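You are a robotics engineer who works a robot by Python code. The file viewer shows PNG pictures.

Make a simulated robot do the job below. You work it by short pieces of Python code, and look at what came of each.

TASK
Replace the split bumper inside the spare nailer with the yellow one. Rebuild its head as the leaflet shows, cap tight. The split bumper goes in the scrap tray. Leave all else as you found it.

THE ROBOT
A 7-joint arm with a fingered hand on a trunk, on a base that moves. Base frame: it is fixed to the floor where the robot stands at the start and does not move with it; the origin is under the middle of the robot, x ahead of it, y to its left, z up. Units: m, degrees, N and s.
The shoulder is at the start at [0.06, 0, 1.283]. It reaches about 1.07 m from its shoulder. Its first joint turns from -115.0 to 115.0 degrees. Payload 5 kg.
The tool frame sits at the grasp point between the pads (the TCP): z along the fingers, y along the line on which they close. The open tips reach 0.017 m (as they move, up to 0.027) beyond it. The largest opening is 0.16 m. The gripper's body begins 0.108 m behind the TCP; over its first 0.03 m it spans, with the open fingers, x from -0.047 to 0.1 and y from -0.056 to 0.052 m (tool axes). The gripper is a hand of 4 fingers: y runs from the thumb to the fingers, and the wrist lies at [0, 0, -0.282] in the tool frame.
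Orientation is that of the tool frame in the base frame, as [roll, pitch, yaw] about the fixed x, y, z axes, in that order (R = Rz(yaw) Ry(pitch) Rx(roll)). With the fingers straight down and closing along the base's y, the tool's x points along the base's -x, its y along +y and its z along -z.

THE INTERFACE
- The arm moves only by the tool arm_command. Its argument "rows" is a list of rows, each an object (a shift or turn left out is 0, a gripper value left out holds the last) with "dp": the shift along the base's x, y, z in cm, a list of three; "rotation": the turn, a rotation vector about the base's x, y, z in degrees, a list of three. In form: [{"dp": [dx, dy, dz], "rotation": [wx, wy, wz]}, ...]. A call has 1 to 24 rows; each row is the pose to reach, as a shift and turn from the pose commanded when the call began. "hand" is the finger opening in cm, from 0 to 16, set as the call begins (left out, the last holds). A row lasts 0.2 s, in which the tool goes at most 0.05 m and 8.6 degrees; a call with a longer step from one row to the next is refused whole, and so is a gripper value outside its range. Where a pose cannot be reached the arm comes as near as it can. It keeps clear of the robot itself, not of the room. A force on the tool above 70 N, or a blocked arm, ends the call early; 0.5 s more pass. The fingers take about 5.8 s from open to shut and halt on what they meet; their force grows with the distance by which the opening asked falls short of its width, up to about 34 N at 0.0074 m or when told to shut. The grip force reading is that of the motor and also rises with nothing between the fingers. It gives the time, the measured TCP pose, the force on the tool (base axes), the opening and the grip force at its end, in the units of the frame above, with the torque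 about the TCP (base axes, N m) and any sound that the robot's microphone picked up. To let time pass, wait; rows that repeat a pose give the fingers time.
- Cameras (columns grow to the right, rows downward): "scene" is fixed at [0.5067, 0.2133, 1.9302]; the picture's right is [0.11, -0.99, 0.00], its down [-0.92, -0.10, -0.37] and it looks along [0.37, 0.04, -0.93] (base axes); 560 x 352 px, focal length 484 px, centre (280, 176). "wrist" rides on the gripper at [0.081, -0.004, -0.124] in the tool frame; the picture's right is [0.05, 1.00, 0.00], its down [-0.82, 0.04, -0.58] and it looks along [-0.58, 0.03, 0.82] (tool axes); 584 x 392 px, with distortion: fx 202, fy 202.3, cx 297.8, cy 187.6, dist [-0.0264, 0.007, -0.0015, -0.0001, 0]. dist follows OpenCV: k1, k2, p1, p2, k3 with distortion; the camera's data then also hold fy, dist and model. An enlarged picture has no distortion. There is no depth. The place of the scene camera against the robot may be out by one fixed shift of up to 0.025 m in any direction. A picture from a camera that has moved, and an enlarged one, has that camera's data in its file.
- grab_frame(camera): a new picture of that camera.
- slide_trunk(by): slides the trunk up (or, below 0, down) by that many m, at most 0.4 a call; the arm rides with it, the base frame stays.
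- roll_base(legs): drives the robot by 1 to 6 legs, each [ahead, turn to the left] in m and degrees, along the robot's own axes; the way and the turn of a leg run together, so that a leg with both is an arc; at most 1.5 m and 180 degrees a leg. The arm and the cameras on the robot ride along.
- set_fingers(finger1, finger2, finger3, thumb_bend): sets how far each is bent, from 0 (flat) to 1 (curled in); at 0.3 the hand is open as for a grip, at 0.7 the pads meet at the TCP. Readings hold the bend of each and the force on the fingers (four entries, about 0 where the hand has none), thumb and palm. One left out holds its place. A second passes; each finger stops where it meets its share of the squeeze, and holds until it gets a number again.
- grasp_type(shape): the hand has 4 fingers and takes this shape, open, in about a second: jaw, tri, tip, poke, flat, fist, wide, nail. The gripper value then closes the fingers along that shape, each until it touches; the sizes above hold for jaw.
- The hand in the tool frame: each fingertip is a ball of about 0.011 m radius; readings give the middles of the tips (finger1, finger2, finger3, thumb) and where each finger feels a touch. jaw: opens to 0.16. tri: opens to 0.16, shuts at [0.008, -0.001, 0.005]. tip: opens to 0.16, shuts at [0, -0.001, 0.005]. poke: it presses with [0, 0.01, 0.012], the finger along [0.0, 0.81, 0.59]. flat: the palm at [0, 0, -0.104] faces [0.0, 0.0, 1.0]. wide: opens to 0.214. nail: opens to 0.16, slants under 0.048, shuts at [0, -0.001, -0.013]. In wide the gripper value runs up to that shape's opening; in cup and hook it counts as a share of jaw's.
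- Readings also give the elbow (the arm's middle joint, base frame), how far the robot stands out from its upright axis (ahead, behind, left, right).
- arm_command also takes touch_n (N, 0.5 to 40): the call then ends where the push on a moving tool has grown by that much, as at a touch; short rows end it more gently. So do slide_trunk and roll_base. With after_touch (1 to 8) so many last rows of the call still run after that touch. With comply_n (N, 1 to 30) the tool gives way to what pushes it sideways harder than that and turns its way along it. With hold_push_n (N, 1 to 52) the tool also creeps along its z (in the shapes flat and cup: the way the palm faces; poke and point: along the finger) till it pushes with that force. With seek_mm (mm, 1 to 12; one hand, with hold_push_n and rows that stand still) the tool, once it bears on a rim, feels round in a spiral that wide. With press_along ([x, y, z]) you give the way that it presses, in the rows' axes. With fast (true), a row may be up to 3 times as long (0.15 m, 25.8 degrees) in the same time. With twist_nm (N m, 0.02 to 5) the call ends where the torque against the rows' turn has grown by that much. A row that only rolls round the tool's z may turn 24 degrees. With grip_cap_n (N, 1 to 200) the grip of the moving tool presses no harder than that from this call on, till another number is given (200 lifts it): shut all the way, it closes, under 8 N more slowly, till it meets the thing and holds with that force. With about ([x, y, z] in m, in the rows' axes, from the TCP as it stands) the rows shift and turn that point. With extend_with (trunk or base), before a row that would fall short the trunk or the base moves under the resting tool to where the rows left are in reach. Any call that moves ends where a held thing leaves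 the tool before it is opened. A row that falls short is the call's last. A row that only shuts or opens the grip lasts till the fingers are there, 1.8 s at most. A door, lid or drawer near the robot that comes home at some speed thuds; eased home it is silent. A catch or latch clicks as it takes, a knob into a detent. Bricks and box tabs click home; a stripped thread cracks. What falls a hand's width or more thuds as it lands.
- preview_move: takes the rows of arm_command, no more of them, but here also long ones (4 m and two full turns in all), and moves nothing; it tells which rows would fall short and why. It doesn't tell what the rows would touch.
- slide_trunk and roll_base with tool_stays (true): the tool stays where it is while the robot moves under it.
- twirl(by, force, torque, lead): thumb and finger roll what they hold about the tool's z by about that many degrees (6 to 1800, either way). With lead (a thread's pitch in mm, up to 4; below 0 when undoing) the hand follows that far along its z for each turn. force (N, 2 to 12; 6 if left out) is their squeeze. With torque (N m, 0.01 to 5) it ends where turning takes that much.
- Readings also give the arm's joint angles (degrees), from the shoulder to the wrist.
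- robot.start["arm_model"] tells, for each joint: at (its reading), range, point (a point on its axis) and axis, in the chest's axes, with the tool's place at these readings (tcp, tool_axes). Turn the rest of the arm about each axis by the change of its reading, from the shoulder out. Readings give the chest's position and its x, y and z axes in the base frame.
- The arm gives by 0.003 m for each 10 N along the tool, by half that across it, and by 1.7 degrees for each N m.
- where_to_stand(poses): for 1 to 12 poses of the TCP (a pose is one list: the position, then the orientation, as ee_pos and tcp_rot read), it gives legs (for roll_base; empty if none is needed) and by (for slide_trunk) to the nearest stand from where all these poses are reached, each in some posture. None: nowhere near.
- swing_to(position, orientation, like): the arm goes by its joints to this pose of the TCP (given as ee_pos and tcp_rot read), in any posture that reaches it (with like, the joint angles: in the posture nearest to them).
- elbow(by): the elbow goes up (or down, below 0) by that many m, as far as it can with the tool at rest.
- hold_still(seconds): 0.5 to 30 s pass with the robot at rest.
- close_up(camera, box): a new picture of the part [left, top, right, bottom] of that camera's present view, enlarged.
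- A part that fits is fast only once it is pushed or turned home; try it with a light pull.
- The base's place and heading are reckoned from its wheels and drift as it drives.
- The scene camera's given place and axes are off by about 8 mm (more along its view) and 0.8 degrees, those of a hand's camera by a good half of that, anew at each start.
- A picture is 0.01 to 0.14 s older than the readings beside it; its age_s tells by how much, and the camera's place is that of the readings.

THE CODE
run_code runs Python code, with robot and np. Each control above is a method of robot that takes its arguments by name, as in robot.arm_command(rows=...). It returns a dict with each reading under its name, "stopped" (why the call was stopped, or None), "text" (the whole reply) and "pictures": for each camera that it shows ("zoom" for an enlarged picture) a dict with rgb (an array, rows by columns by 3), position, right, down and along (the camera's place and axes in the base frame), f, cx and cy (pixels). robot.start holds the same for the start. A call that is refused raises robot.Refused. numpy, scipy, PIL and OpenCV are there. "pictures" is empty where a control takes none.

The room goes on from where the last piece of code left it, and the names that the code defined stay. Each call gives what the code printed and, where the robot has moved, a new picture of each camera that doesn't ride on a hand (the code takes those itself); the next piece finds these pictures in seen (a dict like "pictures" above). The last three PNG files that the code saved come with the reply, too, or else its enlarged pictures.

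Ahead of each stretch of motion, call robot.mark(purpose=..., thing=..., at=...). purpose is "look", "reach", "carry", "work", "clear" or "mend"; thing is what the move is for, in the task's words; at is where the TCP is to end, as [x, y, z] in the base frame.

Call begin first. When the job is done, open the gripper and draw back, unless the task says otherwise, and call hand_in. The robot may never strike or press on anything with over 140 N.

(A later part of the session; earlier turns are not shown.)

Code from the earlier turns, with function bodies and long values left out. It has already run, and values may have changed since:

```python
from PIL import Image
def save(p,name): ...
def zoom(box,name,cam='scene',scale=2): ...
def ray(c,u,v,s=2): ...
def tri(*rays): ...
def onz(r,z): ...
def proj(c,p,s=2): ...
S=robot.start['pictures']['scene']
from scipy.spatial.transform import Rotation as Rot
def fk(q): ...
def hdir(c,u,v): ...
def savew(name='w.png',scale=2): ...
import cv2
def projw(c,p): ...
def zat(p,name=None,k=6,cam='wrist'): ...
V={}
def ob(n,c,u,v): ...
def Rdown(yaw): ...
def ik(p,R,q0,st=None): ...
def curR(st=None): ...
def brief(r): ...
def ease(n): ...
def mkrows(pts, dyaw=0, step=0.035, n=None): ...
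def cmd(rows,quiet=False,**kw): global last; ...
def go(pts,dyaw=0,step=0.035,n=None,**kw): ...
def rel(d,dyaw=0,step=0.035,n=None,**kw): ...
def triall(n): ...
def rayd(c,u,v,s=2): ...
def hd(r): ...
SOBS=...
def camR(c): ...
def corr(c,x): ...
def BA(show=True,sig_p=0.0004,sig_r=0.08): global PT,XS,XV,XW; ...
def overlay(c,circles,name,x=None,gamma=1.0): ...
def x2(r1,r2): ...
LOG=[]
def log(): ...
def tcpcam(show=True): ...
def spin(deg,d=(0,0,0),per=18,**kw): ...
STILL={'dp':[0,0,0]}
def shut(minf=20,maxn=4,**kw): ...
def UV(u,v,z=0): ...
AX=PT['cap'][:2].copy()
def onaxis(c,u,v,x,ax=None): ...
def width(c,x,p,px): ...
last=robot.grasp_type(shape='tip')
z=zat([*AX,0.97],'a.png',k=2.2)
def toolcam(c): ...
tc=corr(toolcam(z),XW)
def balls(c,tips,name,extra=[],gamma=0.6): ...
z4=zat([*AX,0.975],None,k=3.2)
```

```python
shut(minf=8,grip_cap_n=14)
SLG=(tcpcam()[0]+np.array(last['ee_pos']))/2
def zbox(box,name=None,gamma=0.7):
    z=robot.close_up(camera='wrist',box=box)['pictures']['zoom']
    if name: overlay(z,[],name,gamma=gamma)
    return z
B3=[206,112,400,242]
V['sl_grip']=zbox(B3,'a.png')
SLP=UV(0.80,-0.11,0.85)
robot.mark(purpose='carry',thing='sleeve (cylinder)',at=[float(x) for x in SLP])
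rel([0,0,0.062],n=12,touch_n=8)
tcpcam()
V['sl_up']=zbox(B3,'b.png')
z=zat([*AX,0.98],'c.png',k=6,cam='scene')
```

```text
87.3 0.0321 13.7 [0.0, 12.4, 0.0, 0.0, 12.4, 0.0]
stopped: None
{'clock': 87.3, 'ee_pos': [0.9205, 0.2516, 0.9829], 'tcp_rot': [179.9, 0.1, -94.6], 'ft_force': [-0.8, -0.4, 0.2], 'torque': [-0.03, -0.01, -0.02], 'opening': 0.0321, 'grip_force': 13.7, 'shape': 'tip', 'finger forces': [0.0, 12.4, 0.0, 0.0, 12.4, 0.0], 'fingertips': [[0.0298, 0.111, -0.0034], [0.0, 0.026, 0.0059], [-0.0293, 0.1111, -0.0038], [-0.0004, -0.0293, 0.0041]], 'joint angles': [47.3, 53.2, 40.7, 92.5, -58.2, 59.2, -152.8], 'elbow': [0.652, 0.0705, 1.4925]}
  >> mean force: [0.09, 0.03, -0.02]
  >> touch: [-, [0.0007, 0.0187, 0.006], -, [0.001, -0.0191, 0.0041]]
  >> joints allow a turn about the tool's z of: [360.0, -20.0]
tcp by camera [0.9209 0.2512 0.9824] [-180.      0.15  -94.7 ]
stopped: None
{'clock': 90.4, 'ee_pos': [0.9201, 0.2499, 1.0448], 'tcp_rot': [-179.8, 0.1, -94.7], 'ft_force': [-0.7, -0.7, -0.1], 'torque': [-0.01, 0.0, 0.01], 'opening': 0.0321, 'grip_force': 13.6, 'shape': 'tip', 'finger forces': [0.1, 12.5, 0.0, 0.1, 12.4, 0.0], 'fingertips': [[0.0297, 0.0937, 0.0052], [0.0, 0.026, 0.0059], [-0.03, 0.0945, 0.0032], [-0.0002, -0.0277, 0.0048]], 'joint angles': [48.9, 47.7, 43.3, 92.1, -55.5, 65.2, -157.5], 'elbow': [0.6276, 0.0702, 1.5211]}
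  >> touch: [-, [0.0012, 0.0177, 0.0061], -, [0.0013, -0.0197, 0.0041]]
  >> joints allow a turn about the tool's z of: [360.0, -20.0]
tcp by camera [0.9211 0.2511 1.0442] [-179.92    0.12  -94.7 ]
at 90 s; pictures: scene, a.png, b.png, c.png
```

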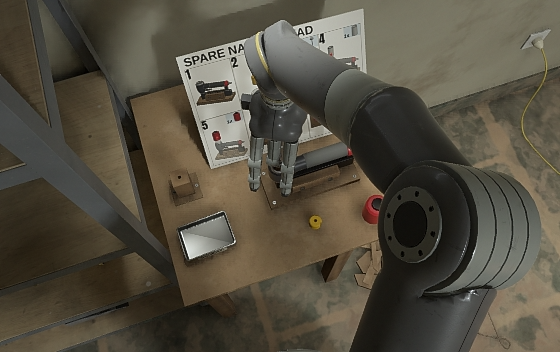

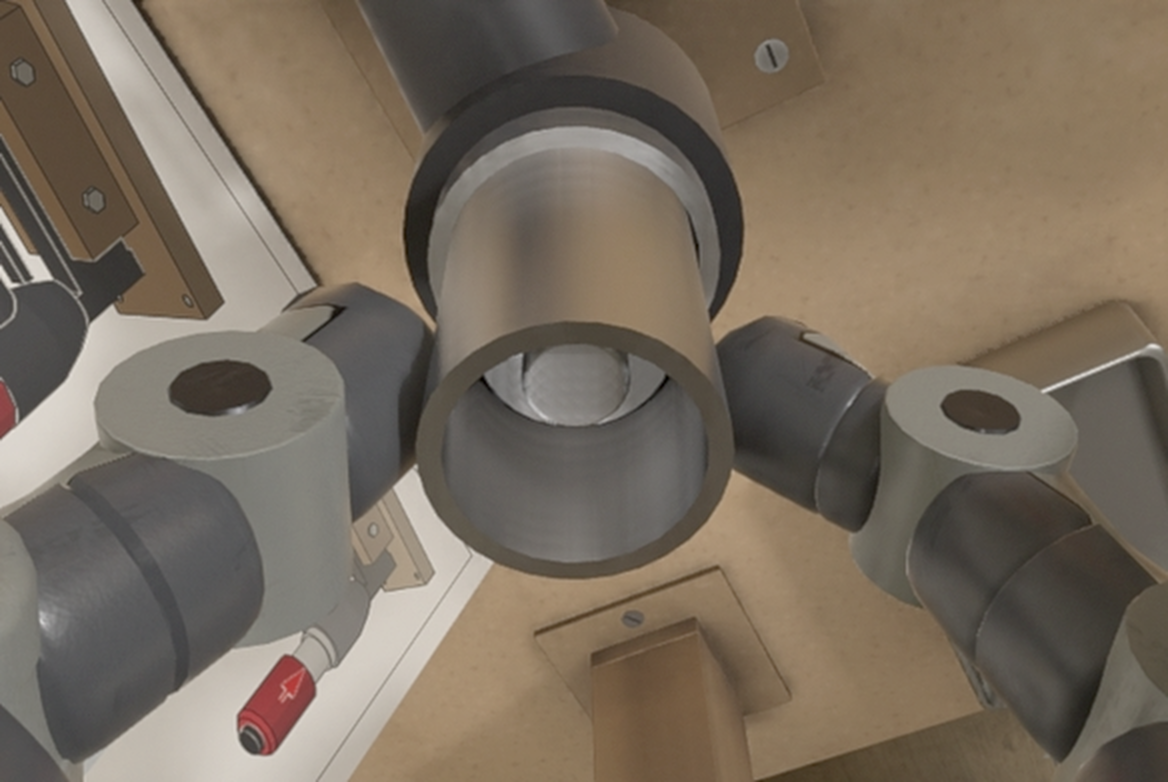

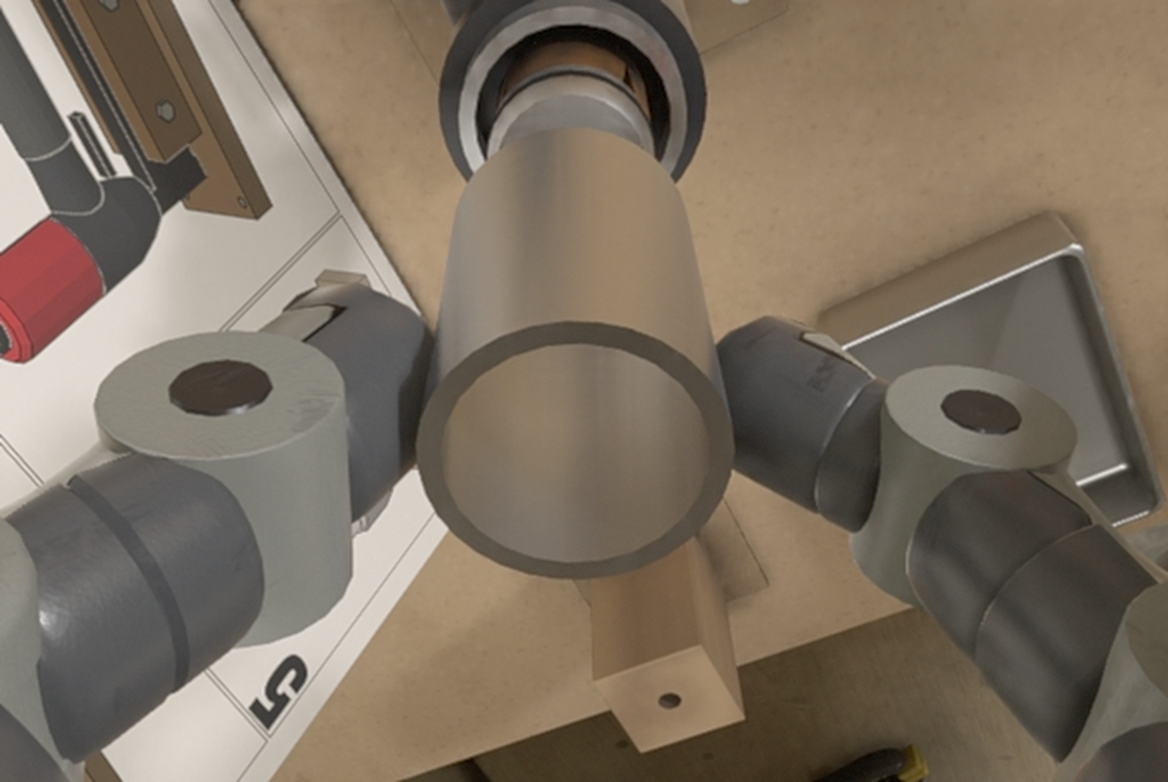

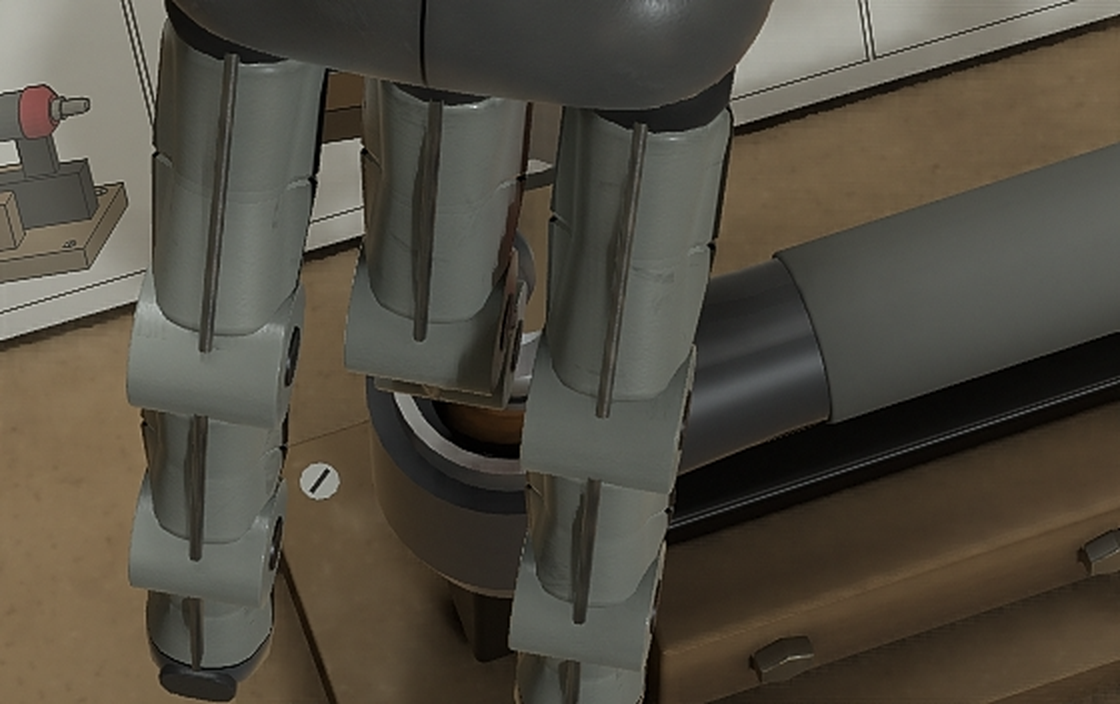

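```python
ob('hole',V['sl_up'],670,700.5); ob('s1',V['sl_grip'],771.5,56); ob('sb',V['sl_grip'],632.5,619)
tc=corr(toolcam(V['sl_up']),XW)
o,d=ray(tc,574,128); pb=o+d*(0.0185-o[0])/d[0]; print('bottom edge',pb,'z now',1.0445-pb[2],'seated',SLG[2]-pb[2])
SLB=pb[2]
zt=0.802+SLB
go([[AX[0],AX[1],1.058],[0.85,0.25,1.052],[SLP[0]+0.005,SLP[1],0.95],[SLP[0],SLP[1],zt+0.012]],step=0.03)
rel([0,0,-0.022],n=10,touch_n=2)
SLSET=(tcpcam()[0]+np.array(last['ee_pos']))/2
V['sl_set']=zbox(B3,'a.png')
z=zat([*AX,0.96],'c.png',k=6,cam='scene')
W=savew('b.png')
```

```text
bottom edge [ 0.0185 -0.0011  0.0469] z now 0.9975890112046621 seated 0.935723661822103
stopped: None
{'clock': 93.4, 'ee_pos': [0.7691, 0.2489, 0.8597], 'tcp_rot': [179.9, 0.1, -94.7], 'ft_force': [0.6, -0.2, 0.1], 'torque': [-0.01, 0.0, -0.02], 'opening': 0.0319, 'grip_force': 14.5, 'shape': 'tip', 'finger forces': [0.0, 12.4, 0.1, 0.0, 12.5, 0.0], 'fingertips': [[0.0297, 0.0937, 0.0052], [0.0, 0.026, 0.0059], [-0.03, 0.0945, 0.0032], [-0.0002, -0.0277, 0.0048]], 'joint angles': [42.0, 53.2, 29.1, 117.8, -69.7, 30.2, -118.7], 'elbow': [0.6605, 0.0929, 1.4903]}
  >> touch: [-, [0.0019, 0.0179, 0.0063], -, [0.001, -0.0195, 0.004]]
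  >> joints allow a turn about the tool's z of: [360.0, -50.0]
stopped: stopped in row 8: the force on the tool changed by as much as was asked; the commanded pose now lies on the row's line, as far along as the tool got
{'clock': 95.4, 'ee_pos': [0.7687, 0.2485, 0.8464], 'tcp_rot': [179.9, 0.1, -94.7], 'ft_force': [0.0, -0.1, 1.1], 'torque': [0.02, -0.04, 0.03], 'opening': 0.0319, 'grip_force': 14.4, 'shape': 'tip', 'finger forces': [0.0, 13.0, 0.1, 0.0, 12.8, 0.1], 'fingertips': [[0.0297, 0.0937, 0.0052], [0.0, 0.026, 0.0059], [-0.03, 0.0945, 0.0032], [-0.0002, -0.0277, 0.0048]], 'joint angles': [40.7, 54.8, 27.5, 117.1, -70.9, 28.7, -116.9], 'elbow': [0.663, 0.0964, 1.4792]}
  >> touch: [-, [0.0007, 0.0185, 0.0064], -, [0.0022, -0.0188, 0.0039]]
  >> joints allow a turn about the tool's z of: [360.0, -60.0]
  >> stopped in row 8: the force on the tool changed by as much as was asked; the commanded pose now lies on the row's line, as far along as the tool got
tcp by camera [0.7701 0.2501 0.8459] [179.83   0.07 -94.67]
at 95 s; pictures: scene, a.png, c.png, b.png
```

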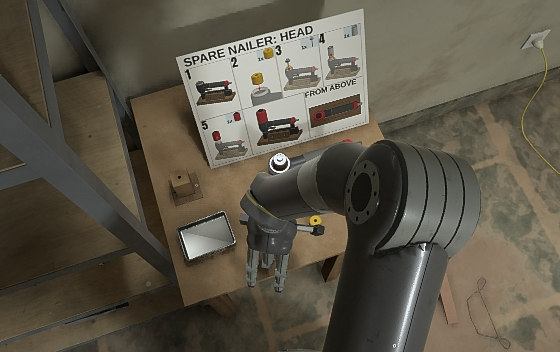

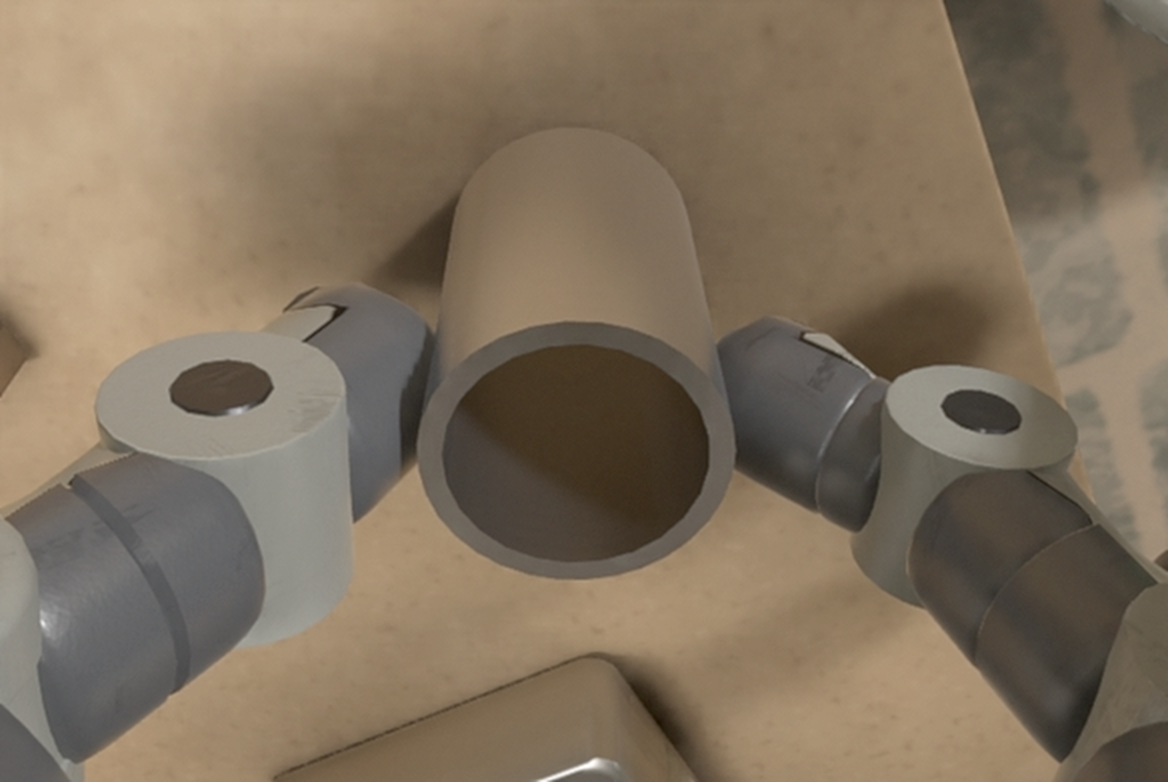

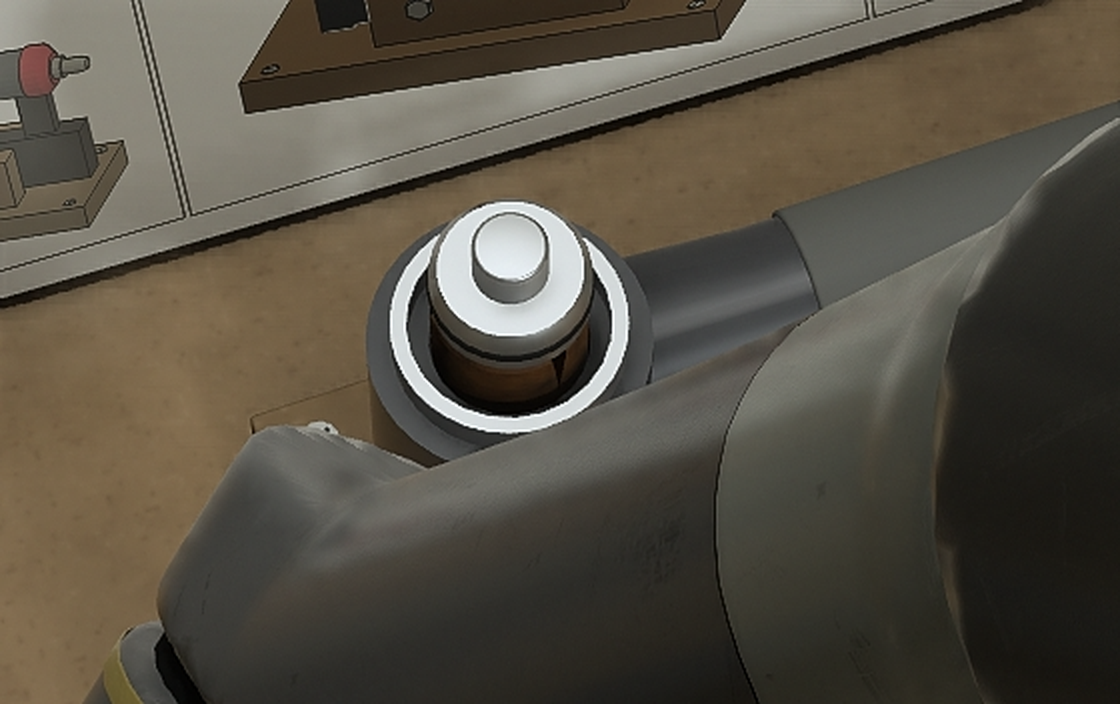

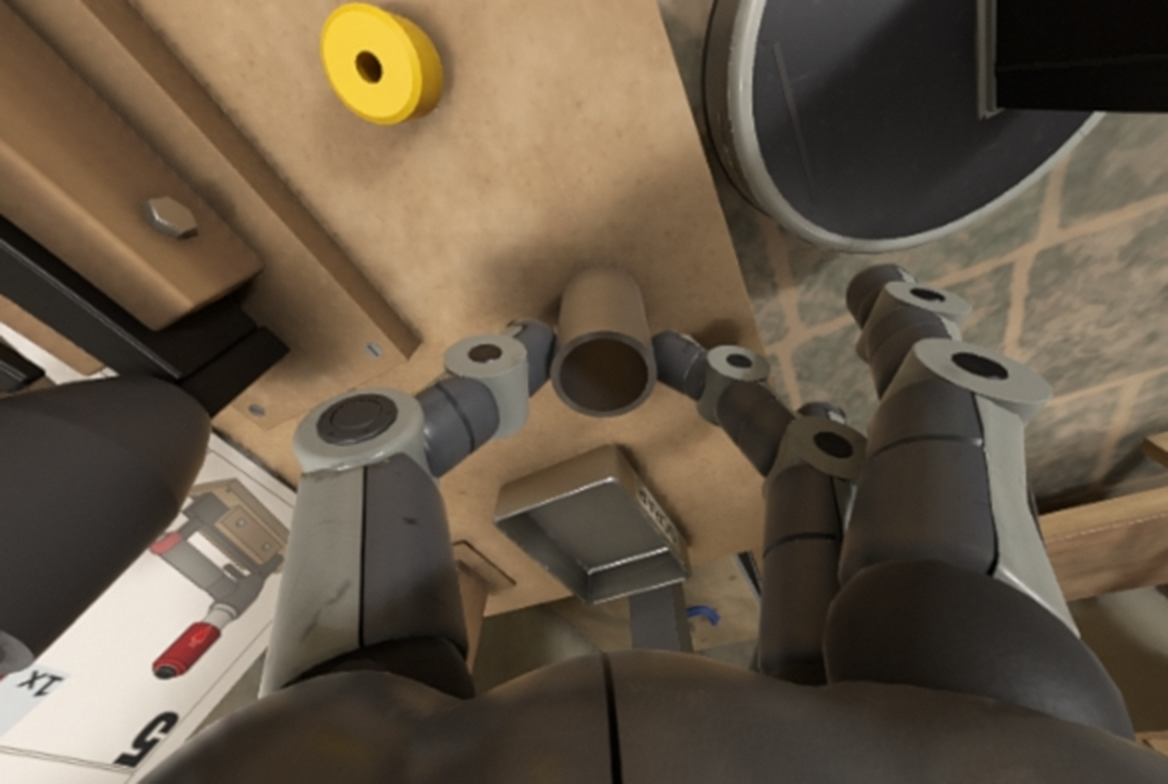

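```python
V['spis']=z
for n,uv,w in [('knob',(511,246),76),('disc top',(510,269),150),('disc side top',(510,275),165),('disc bottom',(510,295),165),('neck',(509.5,324),240)]:
    p,e=onaxis(z,*uv,XS); print(n,p,e,width(z,XS,p,w))
zb1=zat(PT['bump'],'b.png',k=4); V['bump_near']=zb1
robot.mark(purpose='clear',thing='sleeve (cylinder)',at=[float(SLSET[0]),float(SLSET[1]),0.90])
cmd([STILL],hand=5,quiet=True); print(last['opening'],last['fingertips'])
V['sl_free']=zbox(B3,'c.png')
robot.mark(purpose='reach',thing='piston with driver',at=[float(AX[0]),float(AX[1]),0.966])
go([[SLSET[0],SLSET[1],0.93],[0.83,0.25,1.02],[AX[0],AX[1],1.025],[AX[0],AX[1],0.968]],n=15)
tcpcam()
V['p0']=zbox(B3,'a.png')
```

```text
knob [0.9208 0.2502 0.9778] [0.0003, 0.0003] 0.013468254045503699
disc top [0.9208 0.2504 0.9679] [0.0002, 0.0002] 0.026821266439396918
disc side top [0.9208 0.2504 0.9653] [0.0001, 0.0001] 0.029572844294926705
disc bottom [0.9208 0.2504 0.9565] [0.0001, 0.0001] 0.02980672808512693
neck [0.9208 0.2505 0.9434] [0.0, 0.0] 0.04385807617731827
0.0503 [[0.0298, 0.1244, -0.0146], [0.0002, 0.0352, 0.0058], [-0.0297, 0.1244, -0.0137], [0.0, -0.0379, 0.0037]]
stopped: None
{'clock': 100.4, 'ee_pos': [0.9225, 0.2518, 0.9674], 'tcp_rot': [180.0, 0.1, -94.7], 'ft_force': [0.7, 0.4, -0.3], 'torque': [0.0, -0.03, 0.0], 'opening': 0.0508, 'grip_force': 0.0, 'shape': 'tip', 'finger forces': [0.1, 0.0, 0.0, 0.0, 0.0, 0.0], 'fingertips': [[0.0299, 0.1253, -0.0157], [-0.0001, 0.0358, 0.0063], [-0.0287, 0.1244, -0.0149], [0.0, -0.0379, 0.0037]], 'joint angles': [46.4, 54.7, 39.6, 91.8, -58.5, 58.1, -152.1], 'elbow': [0.6584, 0.0739, 1.4798]}
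  >> joints allow a turn about the tool's z of: [360.0, -20.0]
tcp by camera [0.9217 0.251  0.9666] [179.99   0.08 -94.64]
at 100 s; pictures: scene, b.png, c.png, a.png
```

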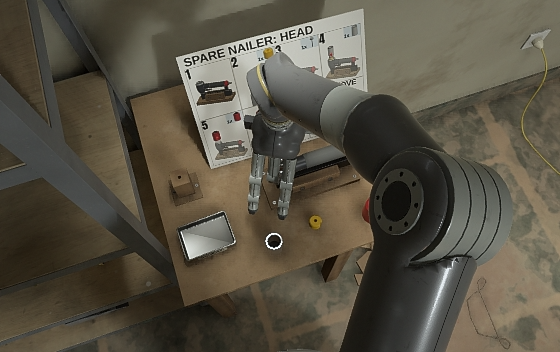

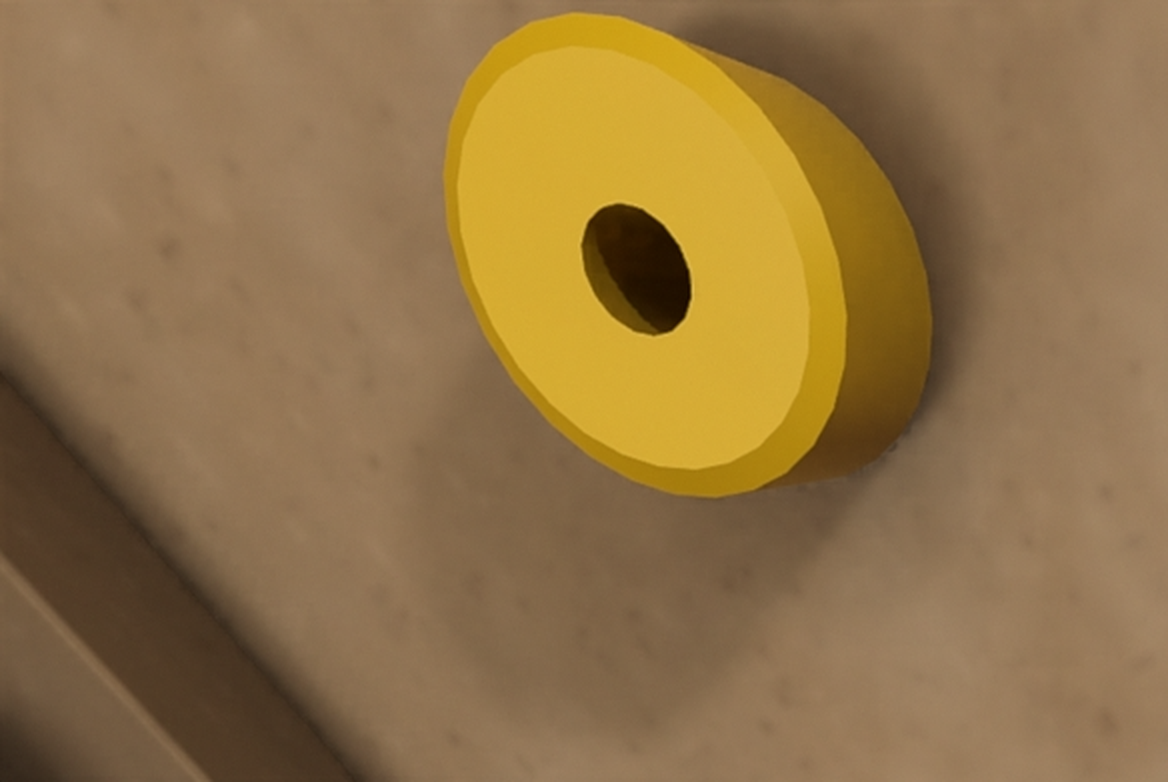

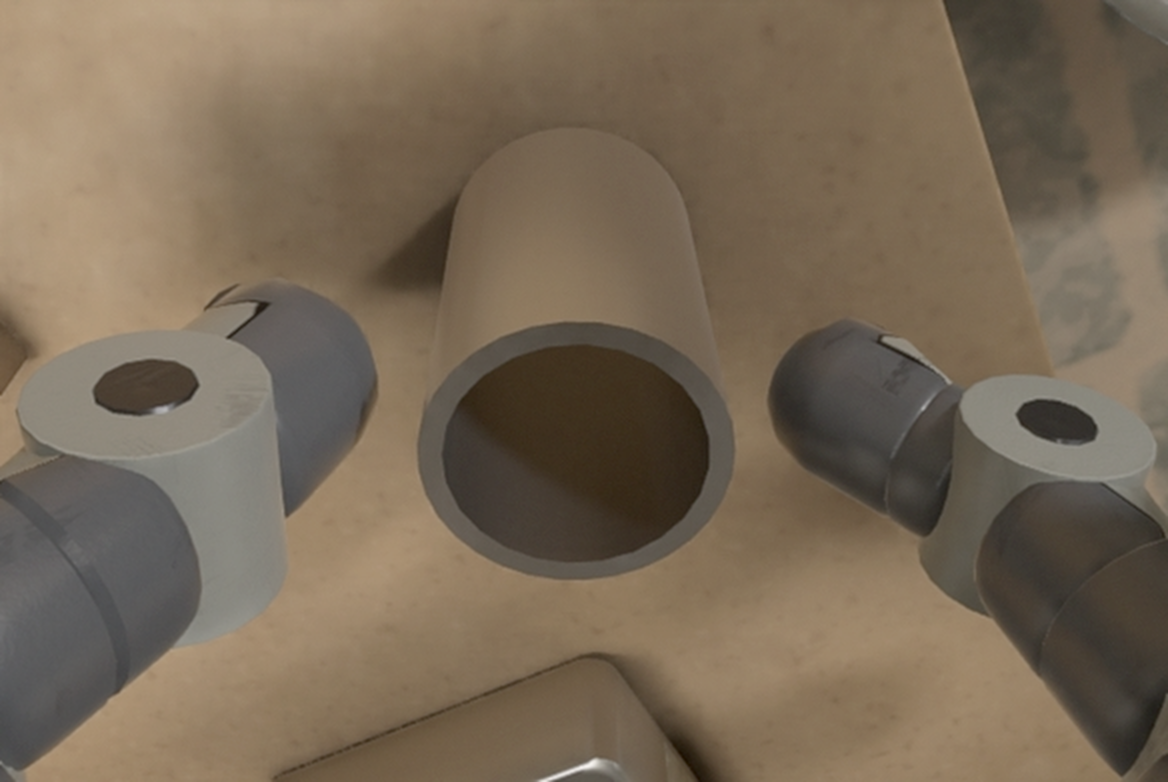

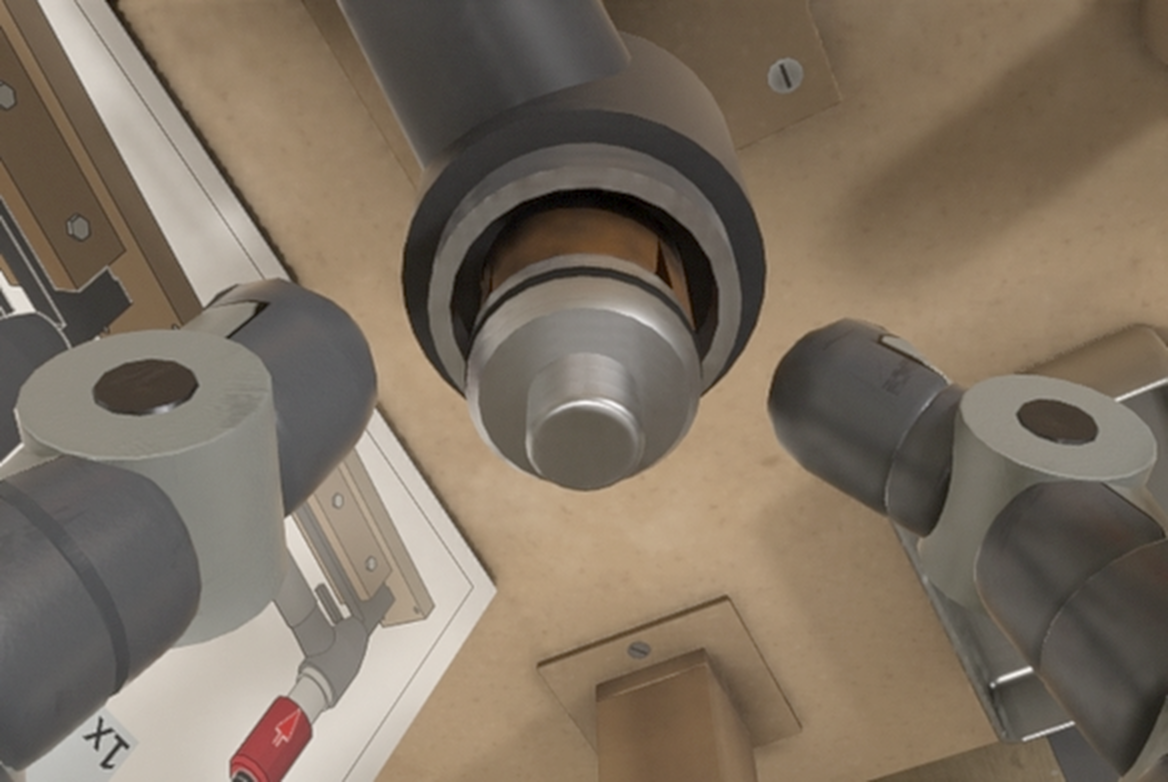

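```python
z=V['p0']; ob('s1',z,785.5,76); ob('sb',z,639,650); ob('bump',zb1,637,270)
BA(sig_p=0.0007,sig_r=0.08); AX=PT['cap'][:2].copy()
tc=corr(toolcam(z),XW)
def onx(r,x): o,d=r; return o+d*(x-o[0])/d[0]
for n,uv,x in [('shoulder',(583,107),0.026),('neck foot',(583,143),0.022),('neck top',(583,165),0.022),('neck in',(583,188),0.019),('disc bottom',(582,253),0.015),('ring',(582,271),0.015),('side top',(582,290),0.015),('top',(582,307),0.0135),('knob',(585,446),0)]:
    p=onx(ray(tc,*uv),x); print(n,p,0.967-p[2])
z6=zbox([254,140,351,205])
balls(z6,[],'a.png',[([0,0.0005,0.0105],0.015),([0,0.0005,0.023],0.022),([0,0.0005,-0.0108],0.007),([0,0.0005,-0.001],0.0135)])
overlay(zb1,[(PT['bump'],0.004),(PT['bump'],0.013),(PT['bump']-[0,0,0.002],0.015),(PT['bump']-[0,0,0.022],0.015)],'b.png')
```

```text
cost 26.63207697988995 dof 116
wrist [-0.0019  0.0004 -0.0018] [ 0.0473 -0.3525  0.0205] [0.0004 0.0023 0.0032] [0.0916 0.1036 0.1266]
scene [0.0092 0.0147 0.0181] [ 0.1889 -0.0034  0.727 ]
bump [0.8363 0.159  0.8254] [0.0003 0.0003 0.0039]
cap [0.9209 0.2505 1.0101] [0.0003 0.0003 0.0039]
hole [0.8923 0.4795 0.8801] [0.0007 0.0007 0.004 ]
s1 [0.8729 0.2591 0.8193] [0.0003 0.0003 0.0039]
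s2 [0.9456 0.2926 0.8193] [0.0003 0.0003 0.004 ]
s3 [0.9594 0.072  0.8194] [0.0006 0.0004 0.0039]
sb [0.9041 0.4541 0.8047] [0.0007 0.0007 0.004 ]
[]
shoulder [ 0.026  -0.0004  0.0347] 0.9323008024299255
neck foot [ 0.022  -0.0002  0.0319] 0.9351160069963643
neck top [ 0.022  -0.0003  0.024 ] 0.942999907026784
neck in [ 0.019  -0.0001  0.0236] 0.943424598832753
disc bottom [ 0.015  -0.0002  0.0124] 0.954616134437402
ring [ 0.015  -0.0003  0.0074] 0.9596463329517954
side top [ 0.015  -0.0003  0.0023] 0.9646692480156354
top [ 0.0135 -0.0003  0.0009] 0.966130786704102
knob [ 0.      0.0008 -0.0087] 0.9756633457189046
at 100 s; pictures: a.png, b.png
```

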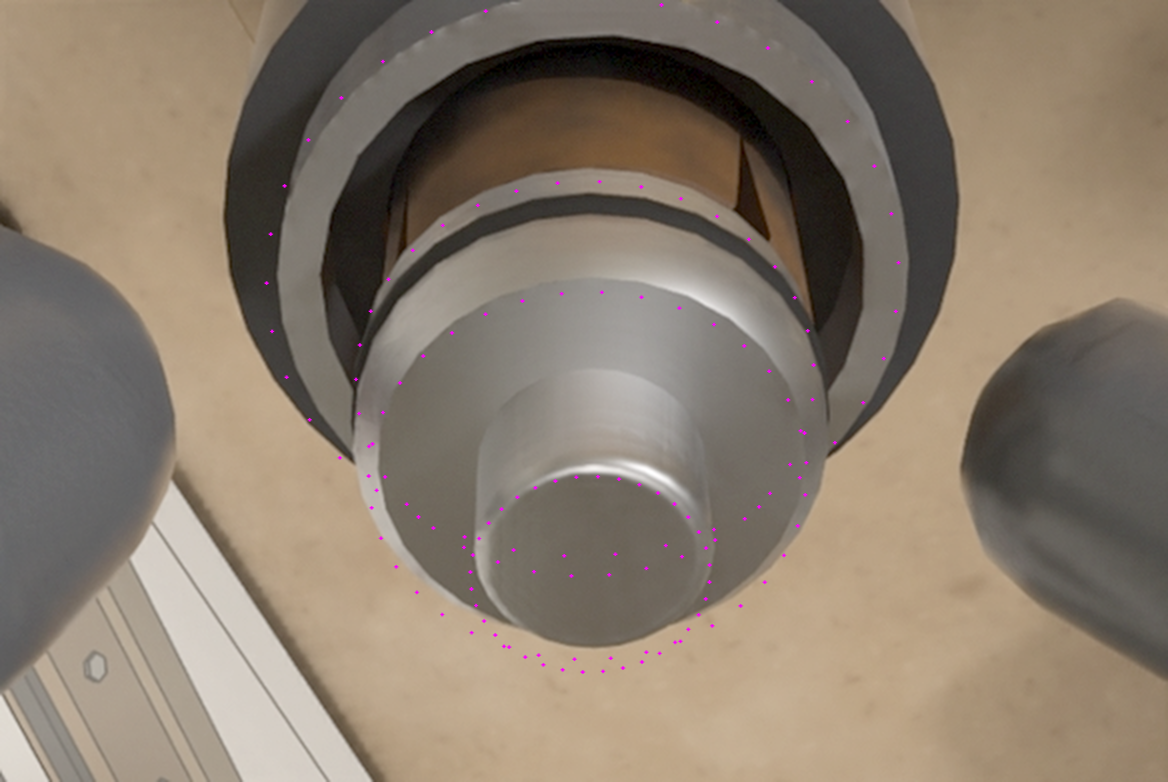

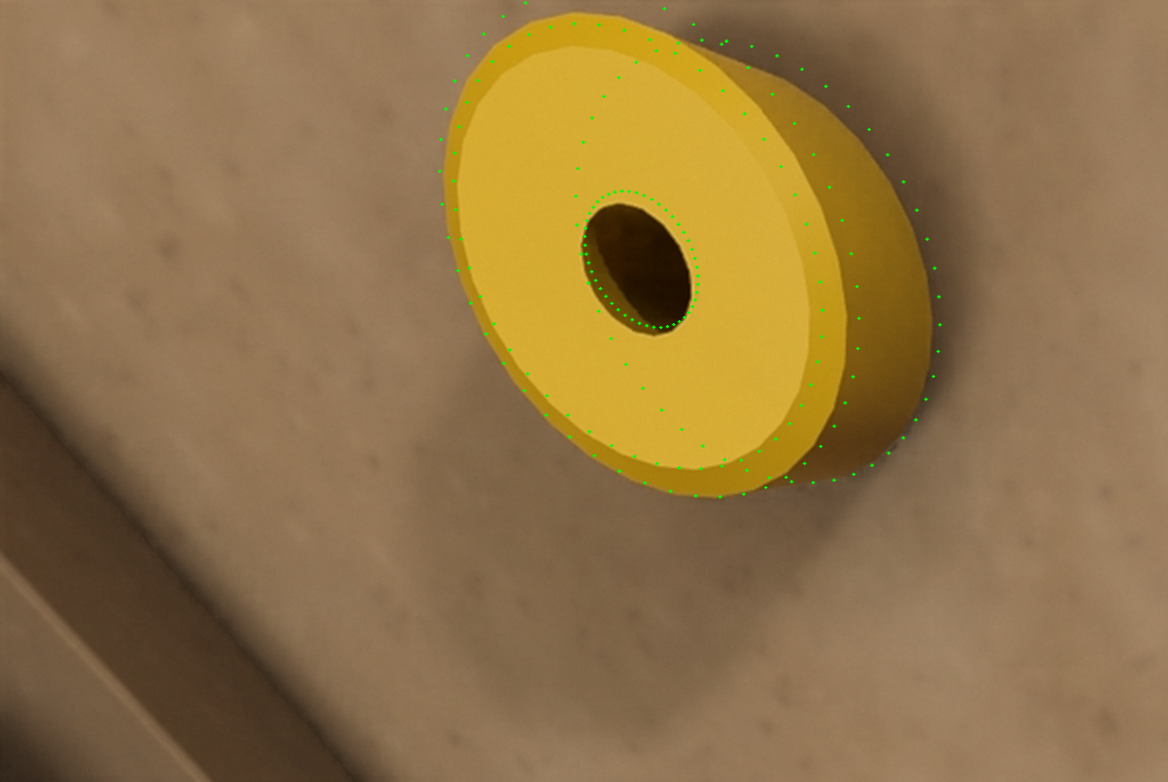

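```python
cmd([{'dp':[-0.13,-0.07,0]}]*2,hand=3.8,quiet=True)
shut(minf=8,grip_cap_n=14)
PG=(tcpcam()[0]+np.array(last['ee_pos']))/2
V['p_grip']=zbox(B3,'a.png')
HOLE=PT['hole'].copy()
robot.mark(purpose='carry',thing='piston with driver',at=[float(HOLE[0]),float(HOLE[1]),0.892])
rel([0,0,0.092],n=14,touch_n=6)
tcpcam()
B4=[206,80,400,210]
V['p_up']=zbox(B4,'b.png')
z=zat([*AX,0.98],'c.png',k=6,cam='scene')
```

```text
102.5 0.0261 13.8 [0.0, 12.6, 0.0, 0.1, 12.4, 0.0]
stopped: None
{'clock': 102.5, 'ee_pos': [0.9203, 0.2498, 0.9682], 'tcp_rot': [179.9, 0.0, -94.7], 'ft_force': [0.6, 0.3, -0.4], 'torque': [0.03, 0.01, -0.02], 'opening': 0.0261, 'grip_force': 13.8, 'shape': 'tip', 'finger forces': [0.0, 12.6, 0.0, 0.1, 12.4, 0.0], 'fingertips': [[0.031, 0.1132, -0.0038], [-0.0007, 0.0202, 0.006], [-0.0304, 0.1133, -0.0056], [-0.0001, -0.0256, 0.0027]], 'joint angles': [46.7, 54.5, 39.7, 92.3, -58.5, 57.9, -152.0], 'elbow': [0.6576, 0.0716, 1.4832]}
  >> mean force: [-0.17, -0.14, 0.13]
  >> touch: [-, [0.0004, 0.0143, 0.0061], -, [-0.0007, -0.0164, 0.0045]]
  >> joints allow a turn about the tool's z of: [360.0, -20.0]
tcp by camera [0.9195 0.2494 0.9687] [179.87   0.09 -94.83]
stopped: None
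{'clock': 106.6, 'ee_pos': [0.92, 0.2481, 1.0591], 'tcp_rot': [180.0, 0.0, -94.7], 'ft_force': [0.3, -0.8, -0.1], 'torque': [-0.01, 0.0, -0.01], 'opening': 0.0258, 'grip_force': 14.6, 'shape': 'tip', 'finger forces': [0.0, 12.6, 0.0, 0.0, 12.7, 0.0], 'fingertips': [[0.0305, 0.0935, 0.0049], [-0.0007, 0.0202, 0.006], [-0.0297, 0.0949, 0.0044], [0.0003, -0.0257, 0.0035]], 'joint angles': [49.0, 46.2, 43.4, 91.9, -54.5, 66.6, -159.0], 'elbow': [0.6193, 0.0733, 1.5311]}
  >> touch: [-, [-0.0003, 0.0135, 0.0063], -, [-0.0009, -0.0156, 0.0047]]
  >> joints allow a turn about the tool's z of: [360.0, -20.0]
tcp by camera [0.9208 0.2494 1.0601] [179.98   0.03 -94.68]
at 107 s; pictures: scene, a.png, b.png, c.png
```

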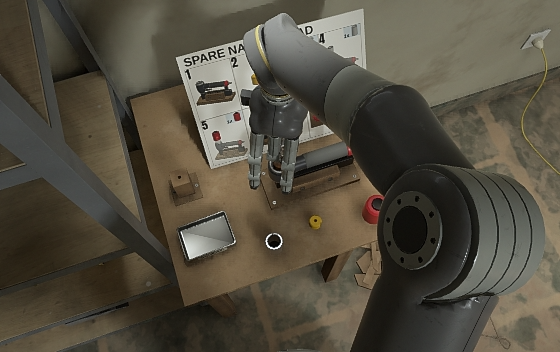

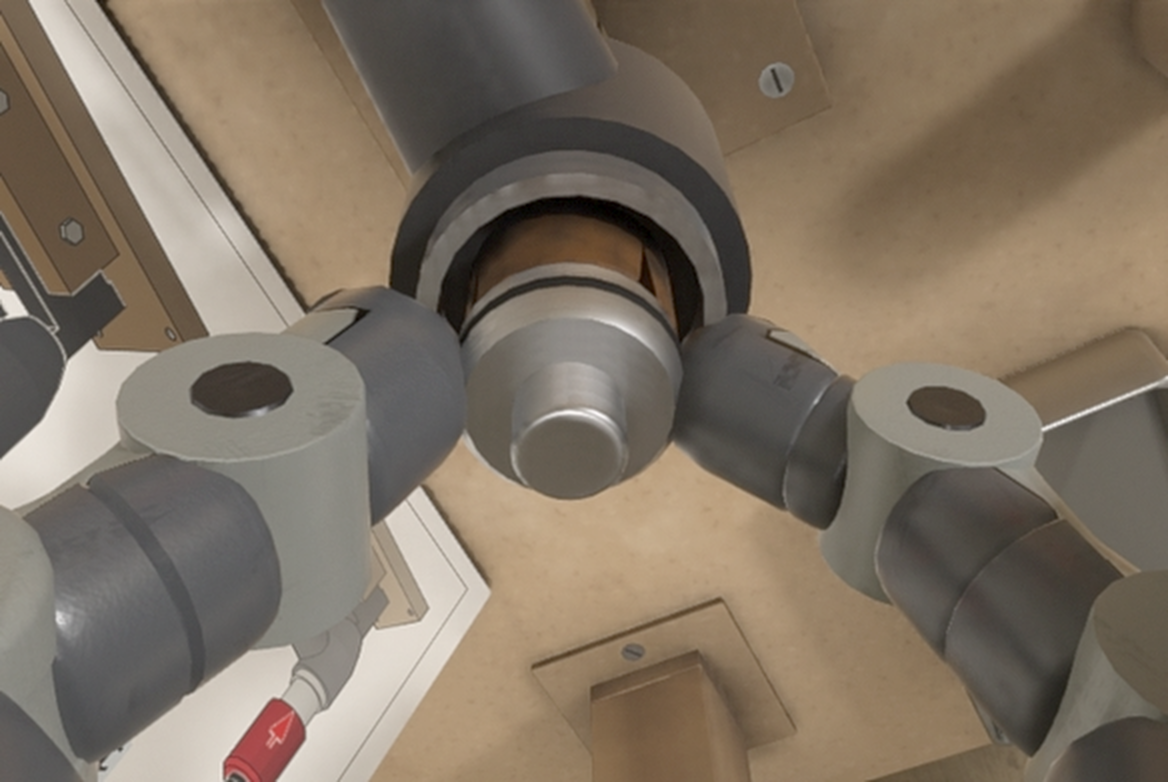

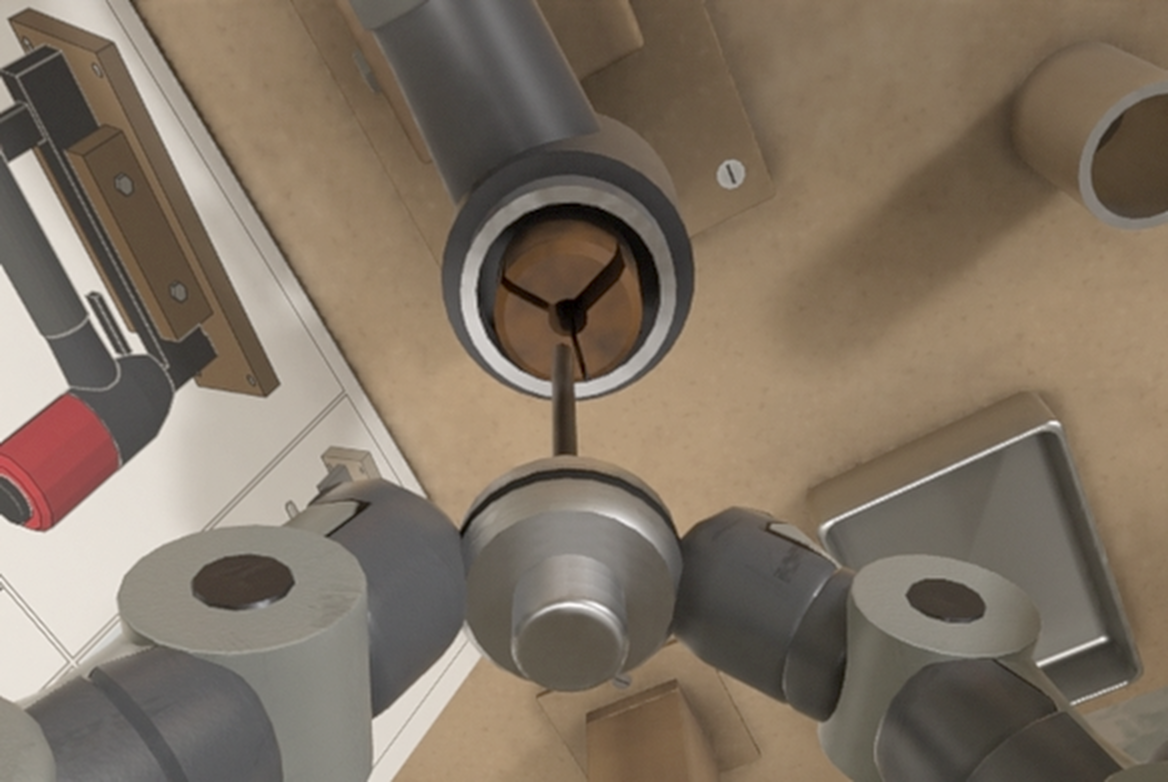

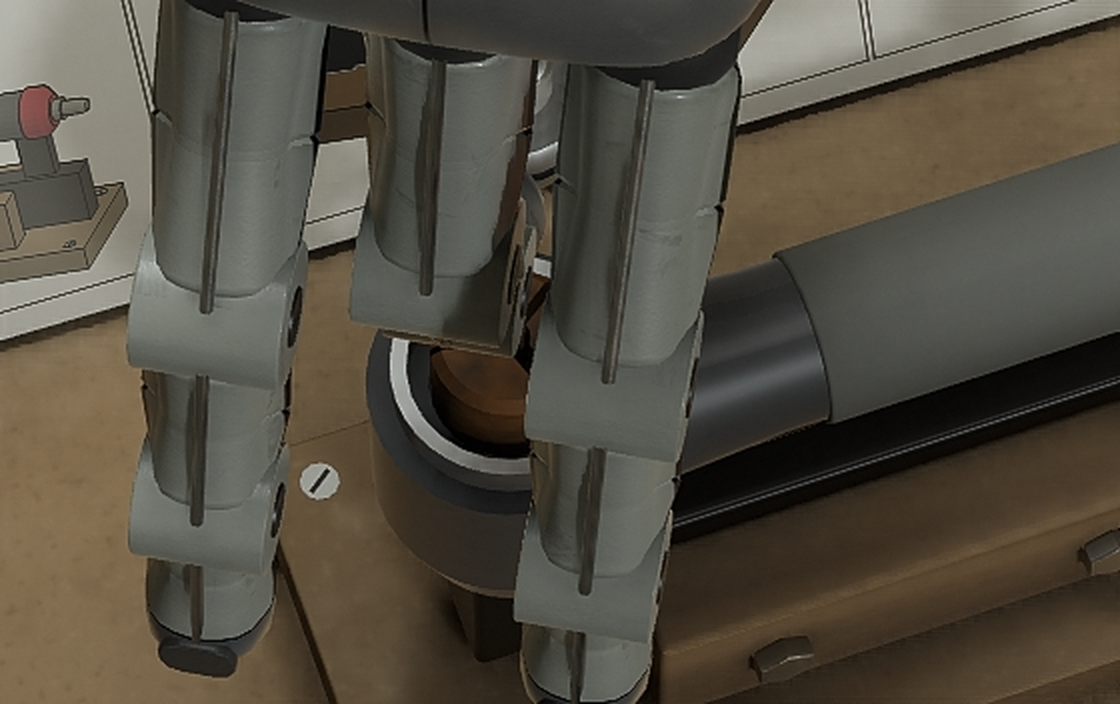

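```python
z=V['p_up']; ob('s1',z,731,174); ob('s1',V['p_grip'],776.5,80); ob('sb',V['p_grip'],633,652)
tc=corr(toolcam(z),XW)
TIP=onx(ray(tc,562,350),0.0); print('tip',TIP,1.0596-TIP[2]); print('old bumper top',onaxis(z,567.5,316,XW))
print('wrist px',proj(corr(S,XS),[0.92,0.249,1.342],1))
Rb=Rdown(-72)
tgt=HOLE+[0,0,0.014]-Rb.apply(TIP); print(tgt)
rows=mkrows(np.array([[0.915,0.30,1.066],[tgt[0],tgt[1]-0.02,1.02],tgt])-np.array(last['ee_pos']),dyaw=22.7,step=0.028)
print(robot.preview_move(rows=rows)['text'])
cmd(rows)
tcpcam()
B6=[251,110,348,175]
V['p_blk']=zbox(B6,'a.png')
W=savew('b.png')
z=zat(HOLE+[0,0,0.02],'c.png',k=6,cam='scene'); V['s_blk']=z
```

```text
tip [ 0.     -0.0018  0.0828] 0.9767813662452391
old bumper top (array([0.9212, 0.2505, 0.9565]), [0.0003, 0.0003])
wrist px [279.2546  51.0618]
[0.8906 0.479  0.9769]
every row is in reach
fingertips at the last pose, as now bent (base frame): [[0.81, 0.423, 0.972], [0.871, 0.474, 0.971], [0.791, 0.48, 0.972], [0.915, 0.489, 0.973]]
stopped: None
{'clock': 109.5, 'ee_pos': [0.8905, 0.4821, 0.9779], 'tcp_rot': [180.0, -0.1, -72.4], 'ft_force': [0.6, 0.2, -0.9], 'torque': [0.03, 0.0, 0.01], 'opening': 0.0258, 'grip_force': 14.0, 'shape': 'tip', 'finger forces': [0.0, 12.7, 0.0, 0.0, 12.7, 0.2], 'fingertips': [[0.0305, 0.0935, 0.0049], [-0.0007, 0.0202, 0.006], [-0.0297, 0.0949, 0.0044], [0.0003, -0.0257, 0.0035]], 'joint angles': [24.4, 60.7, 43.4, 80.0, -63.7, 67.3, -158.5], 'elbow': [0.6807, 0.2041, 1.451]}
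  >> touch: [-, [-0.0005, 0.014, 0.0057], -, [-0.0009, -0.0158, 0.0037]]
  >> joints allow a turn about the tool's z of: [360.0, -10.0]
tcp by camera [0.8907 0.4812 0.9777] [-179.93    0.07  -72.33]
at 109 s; pictures: scene, a.png, b.png, c.png
```

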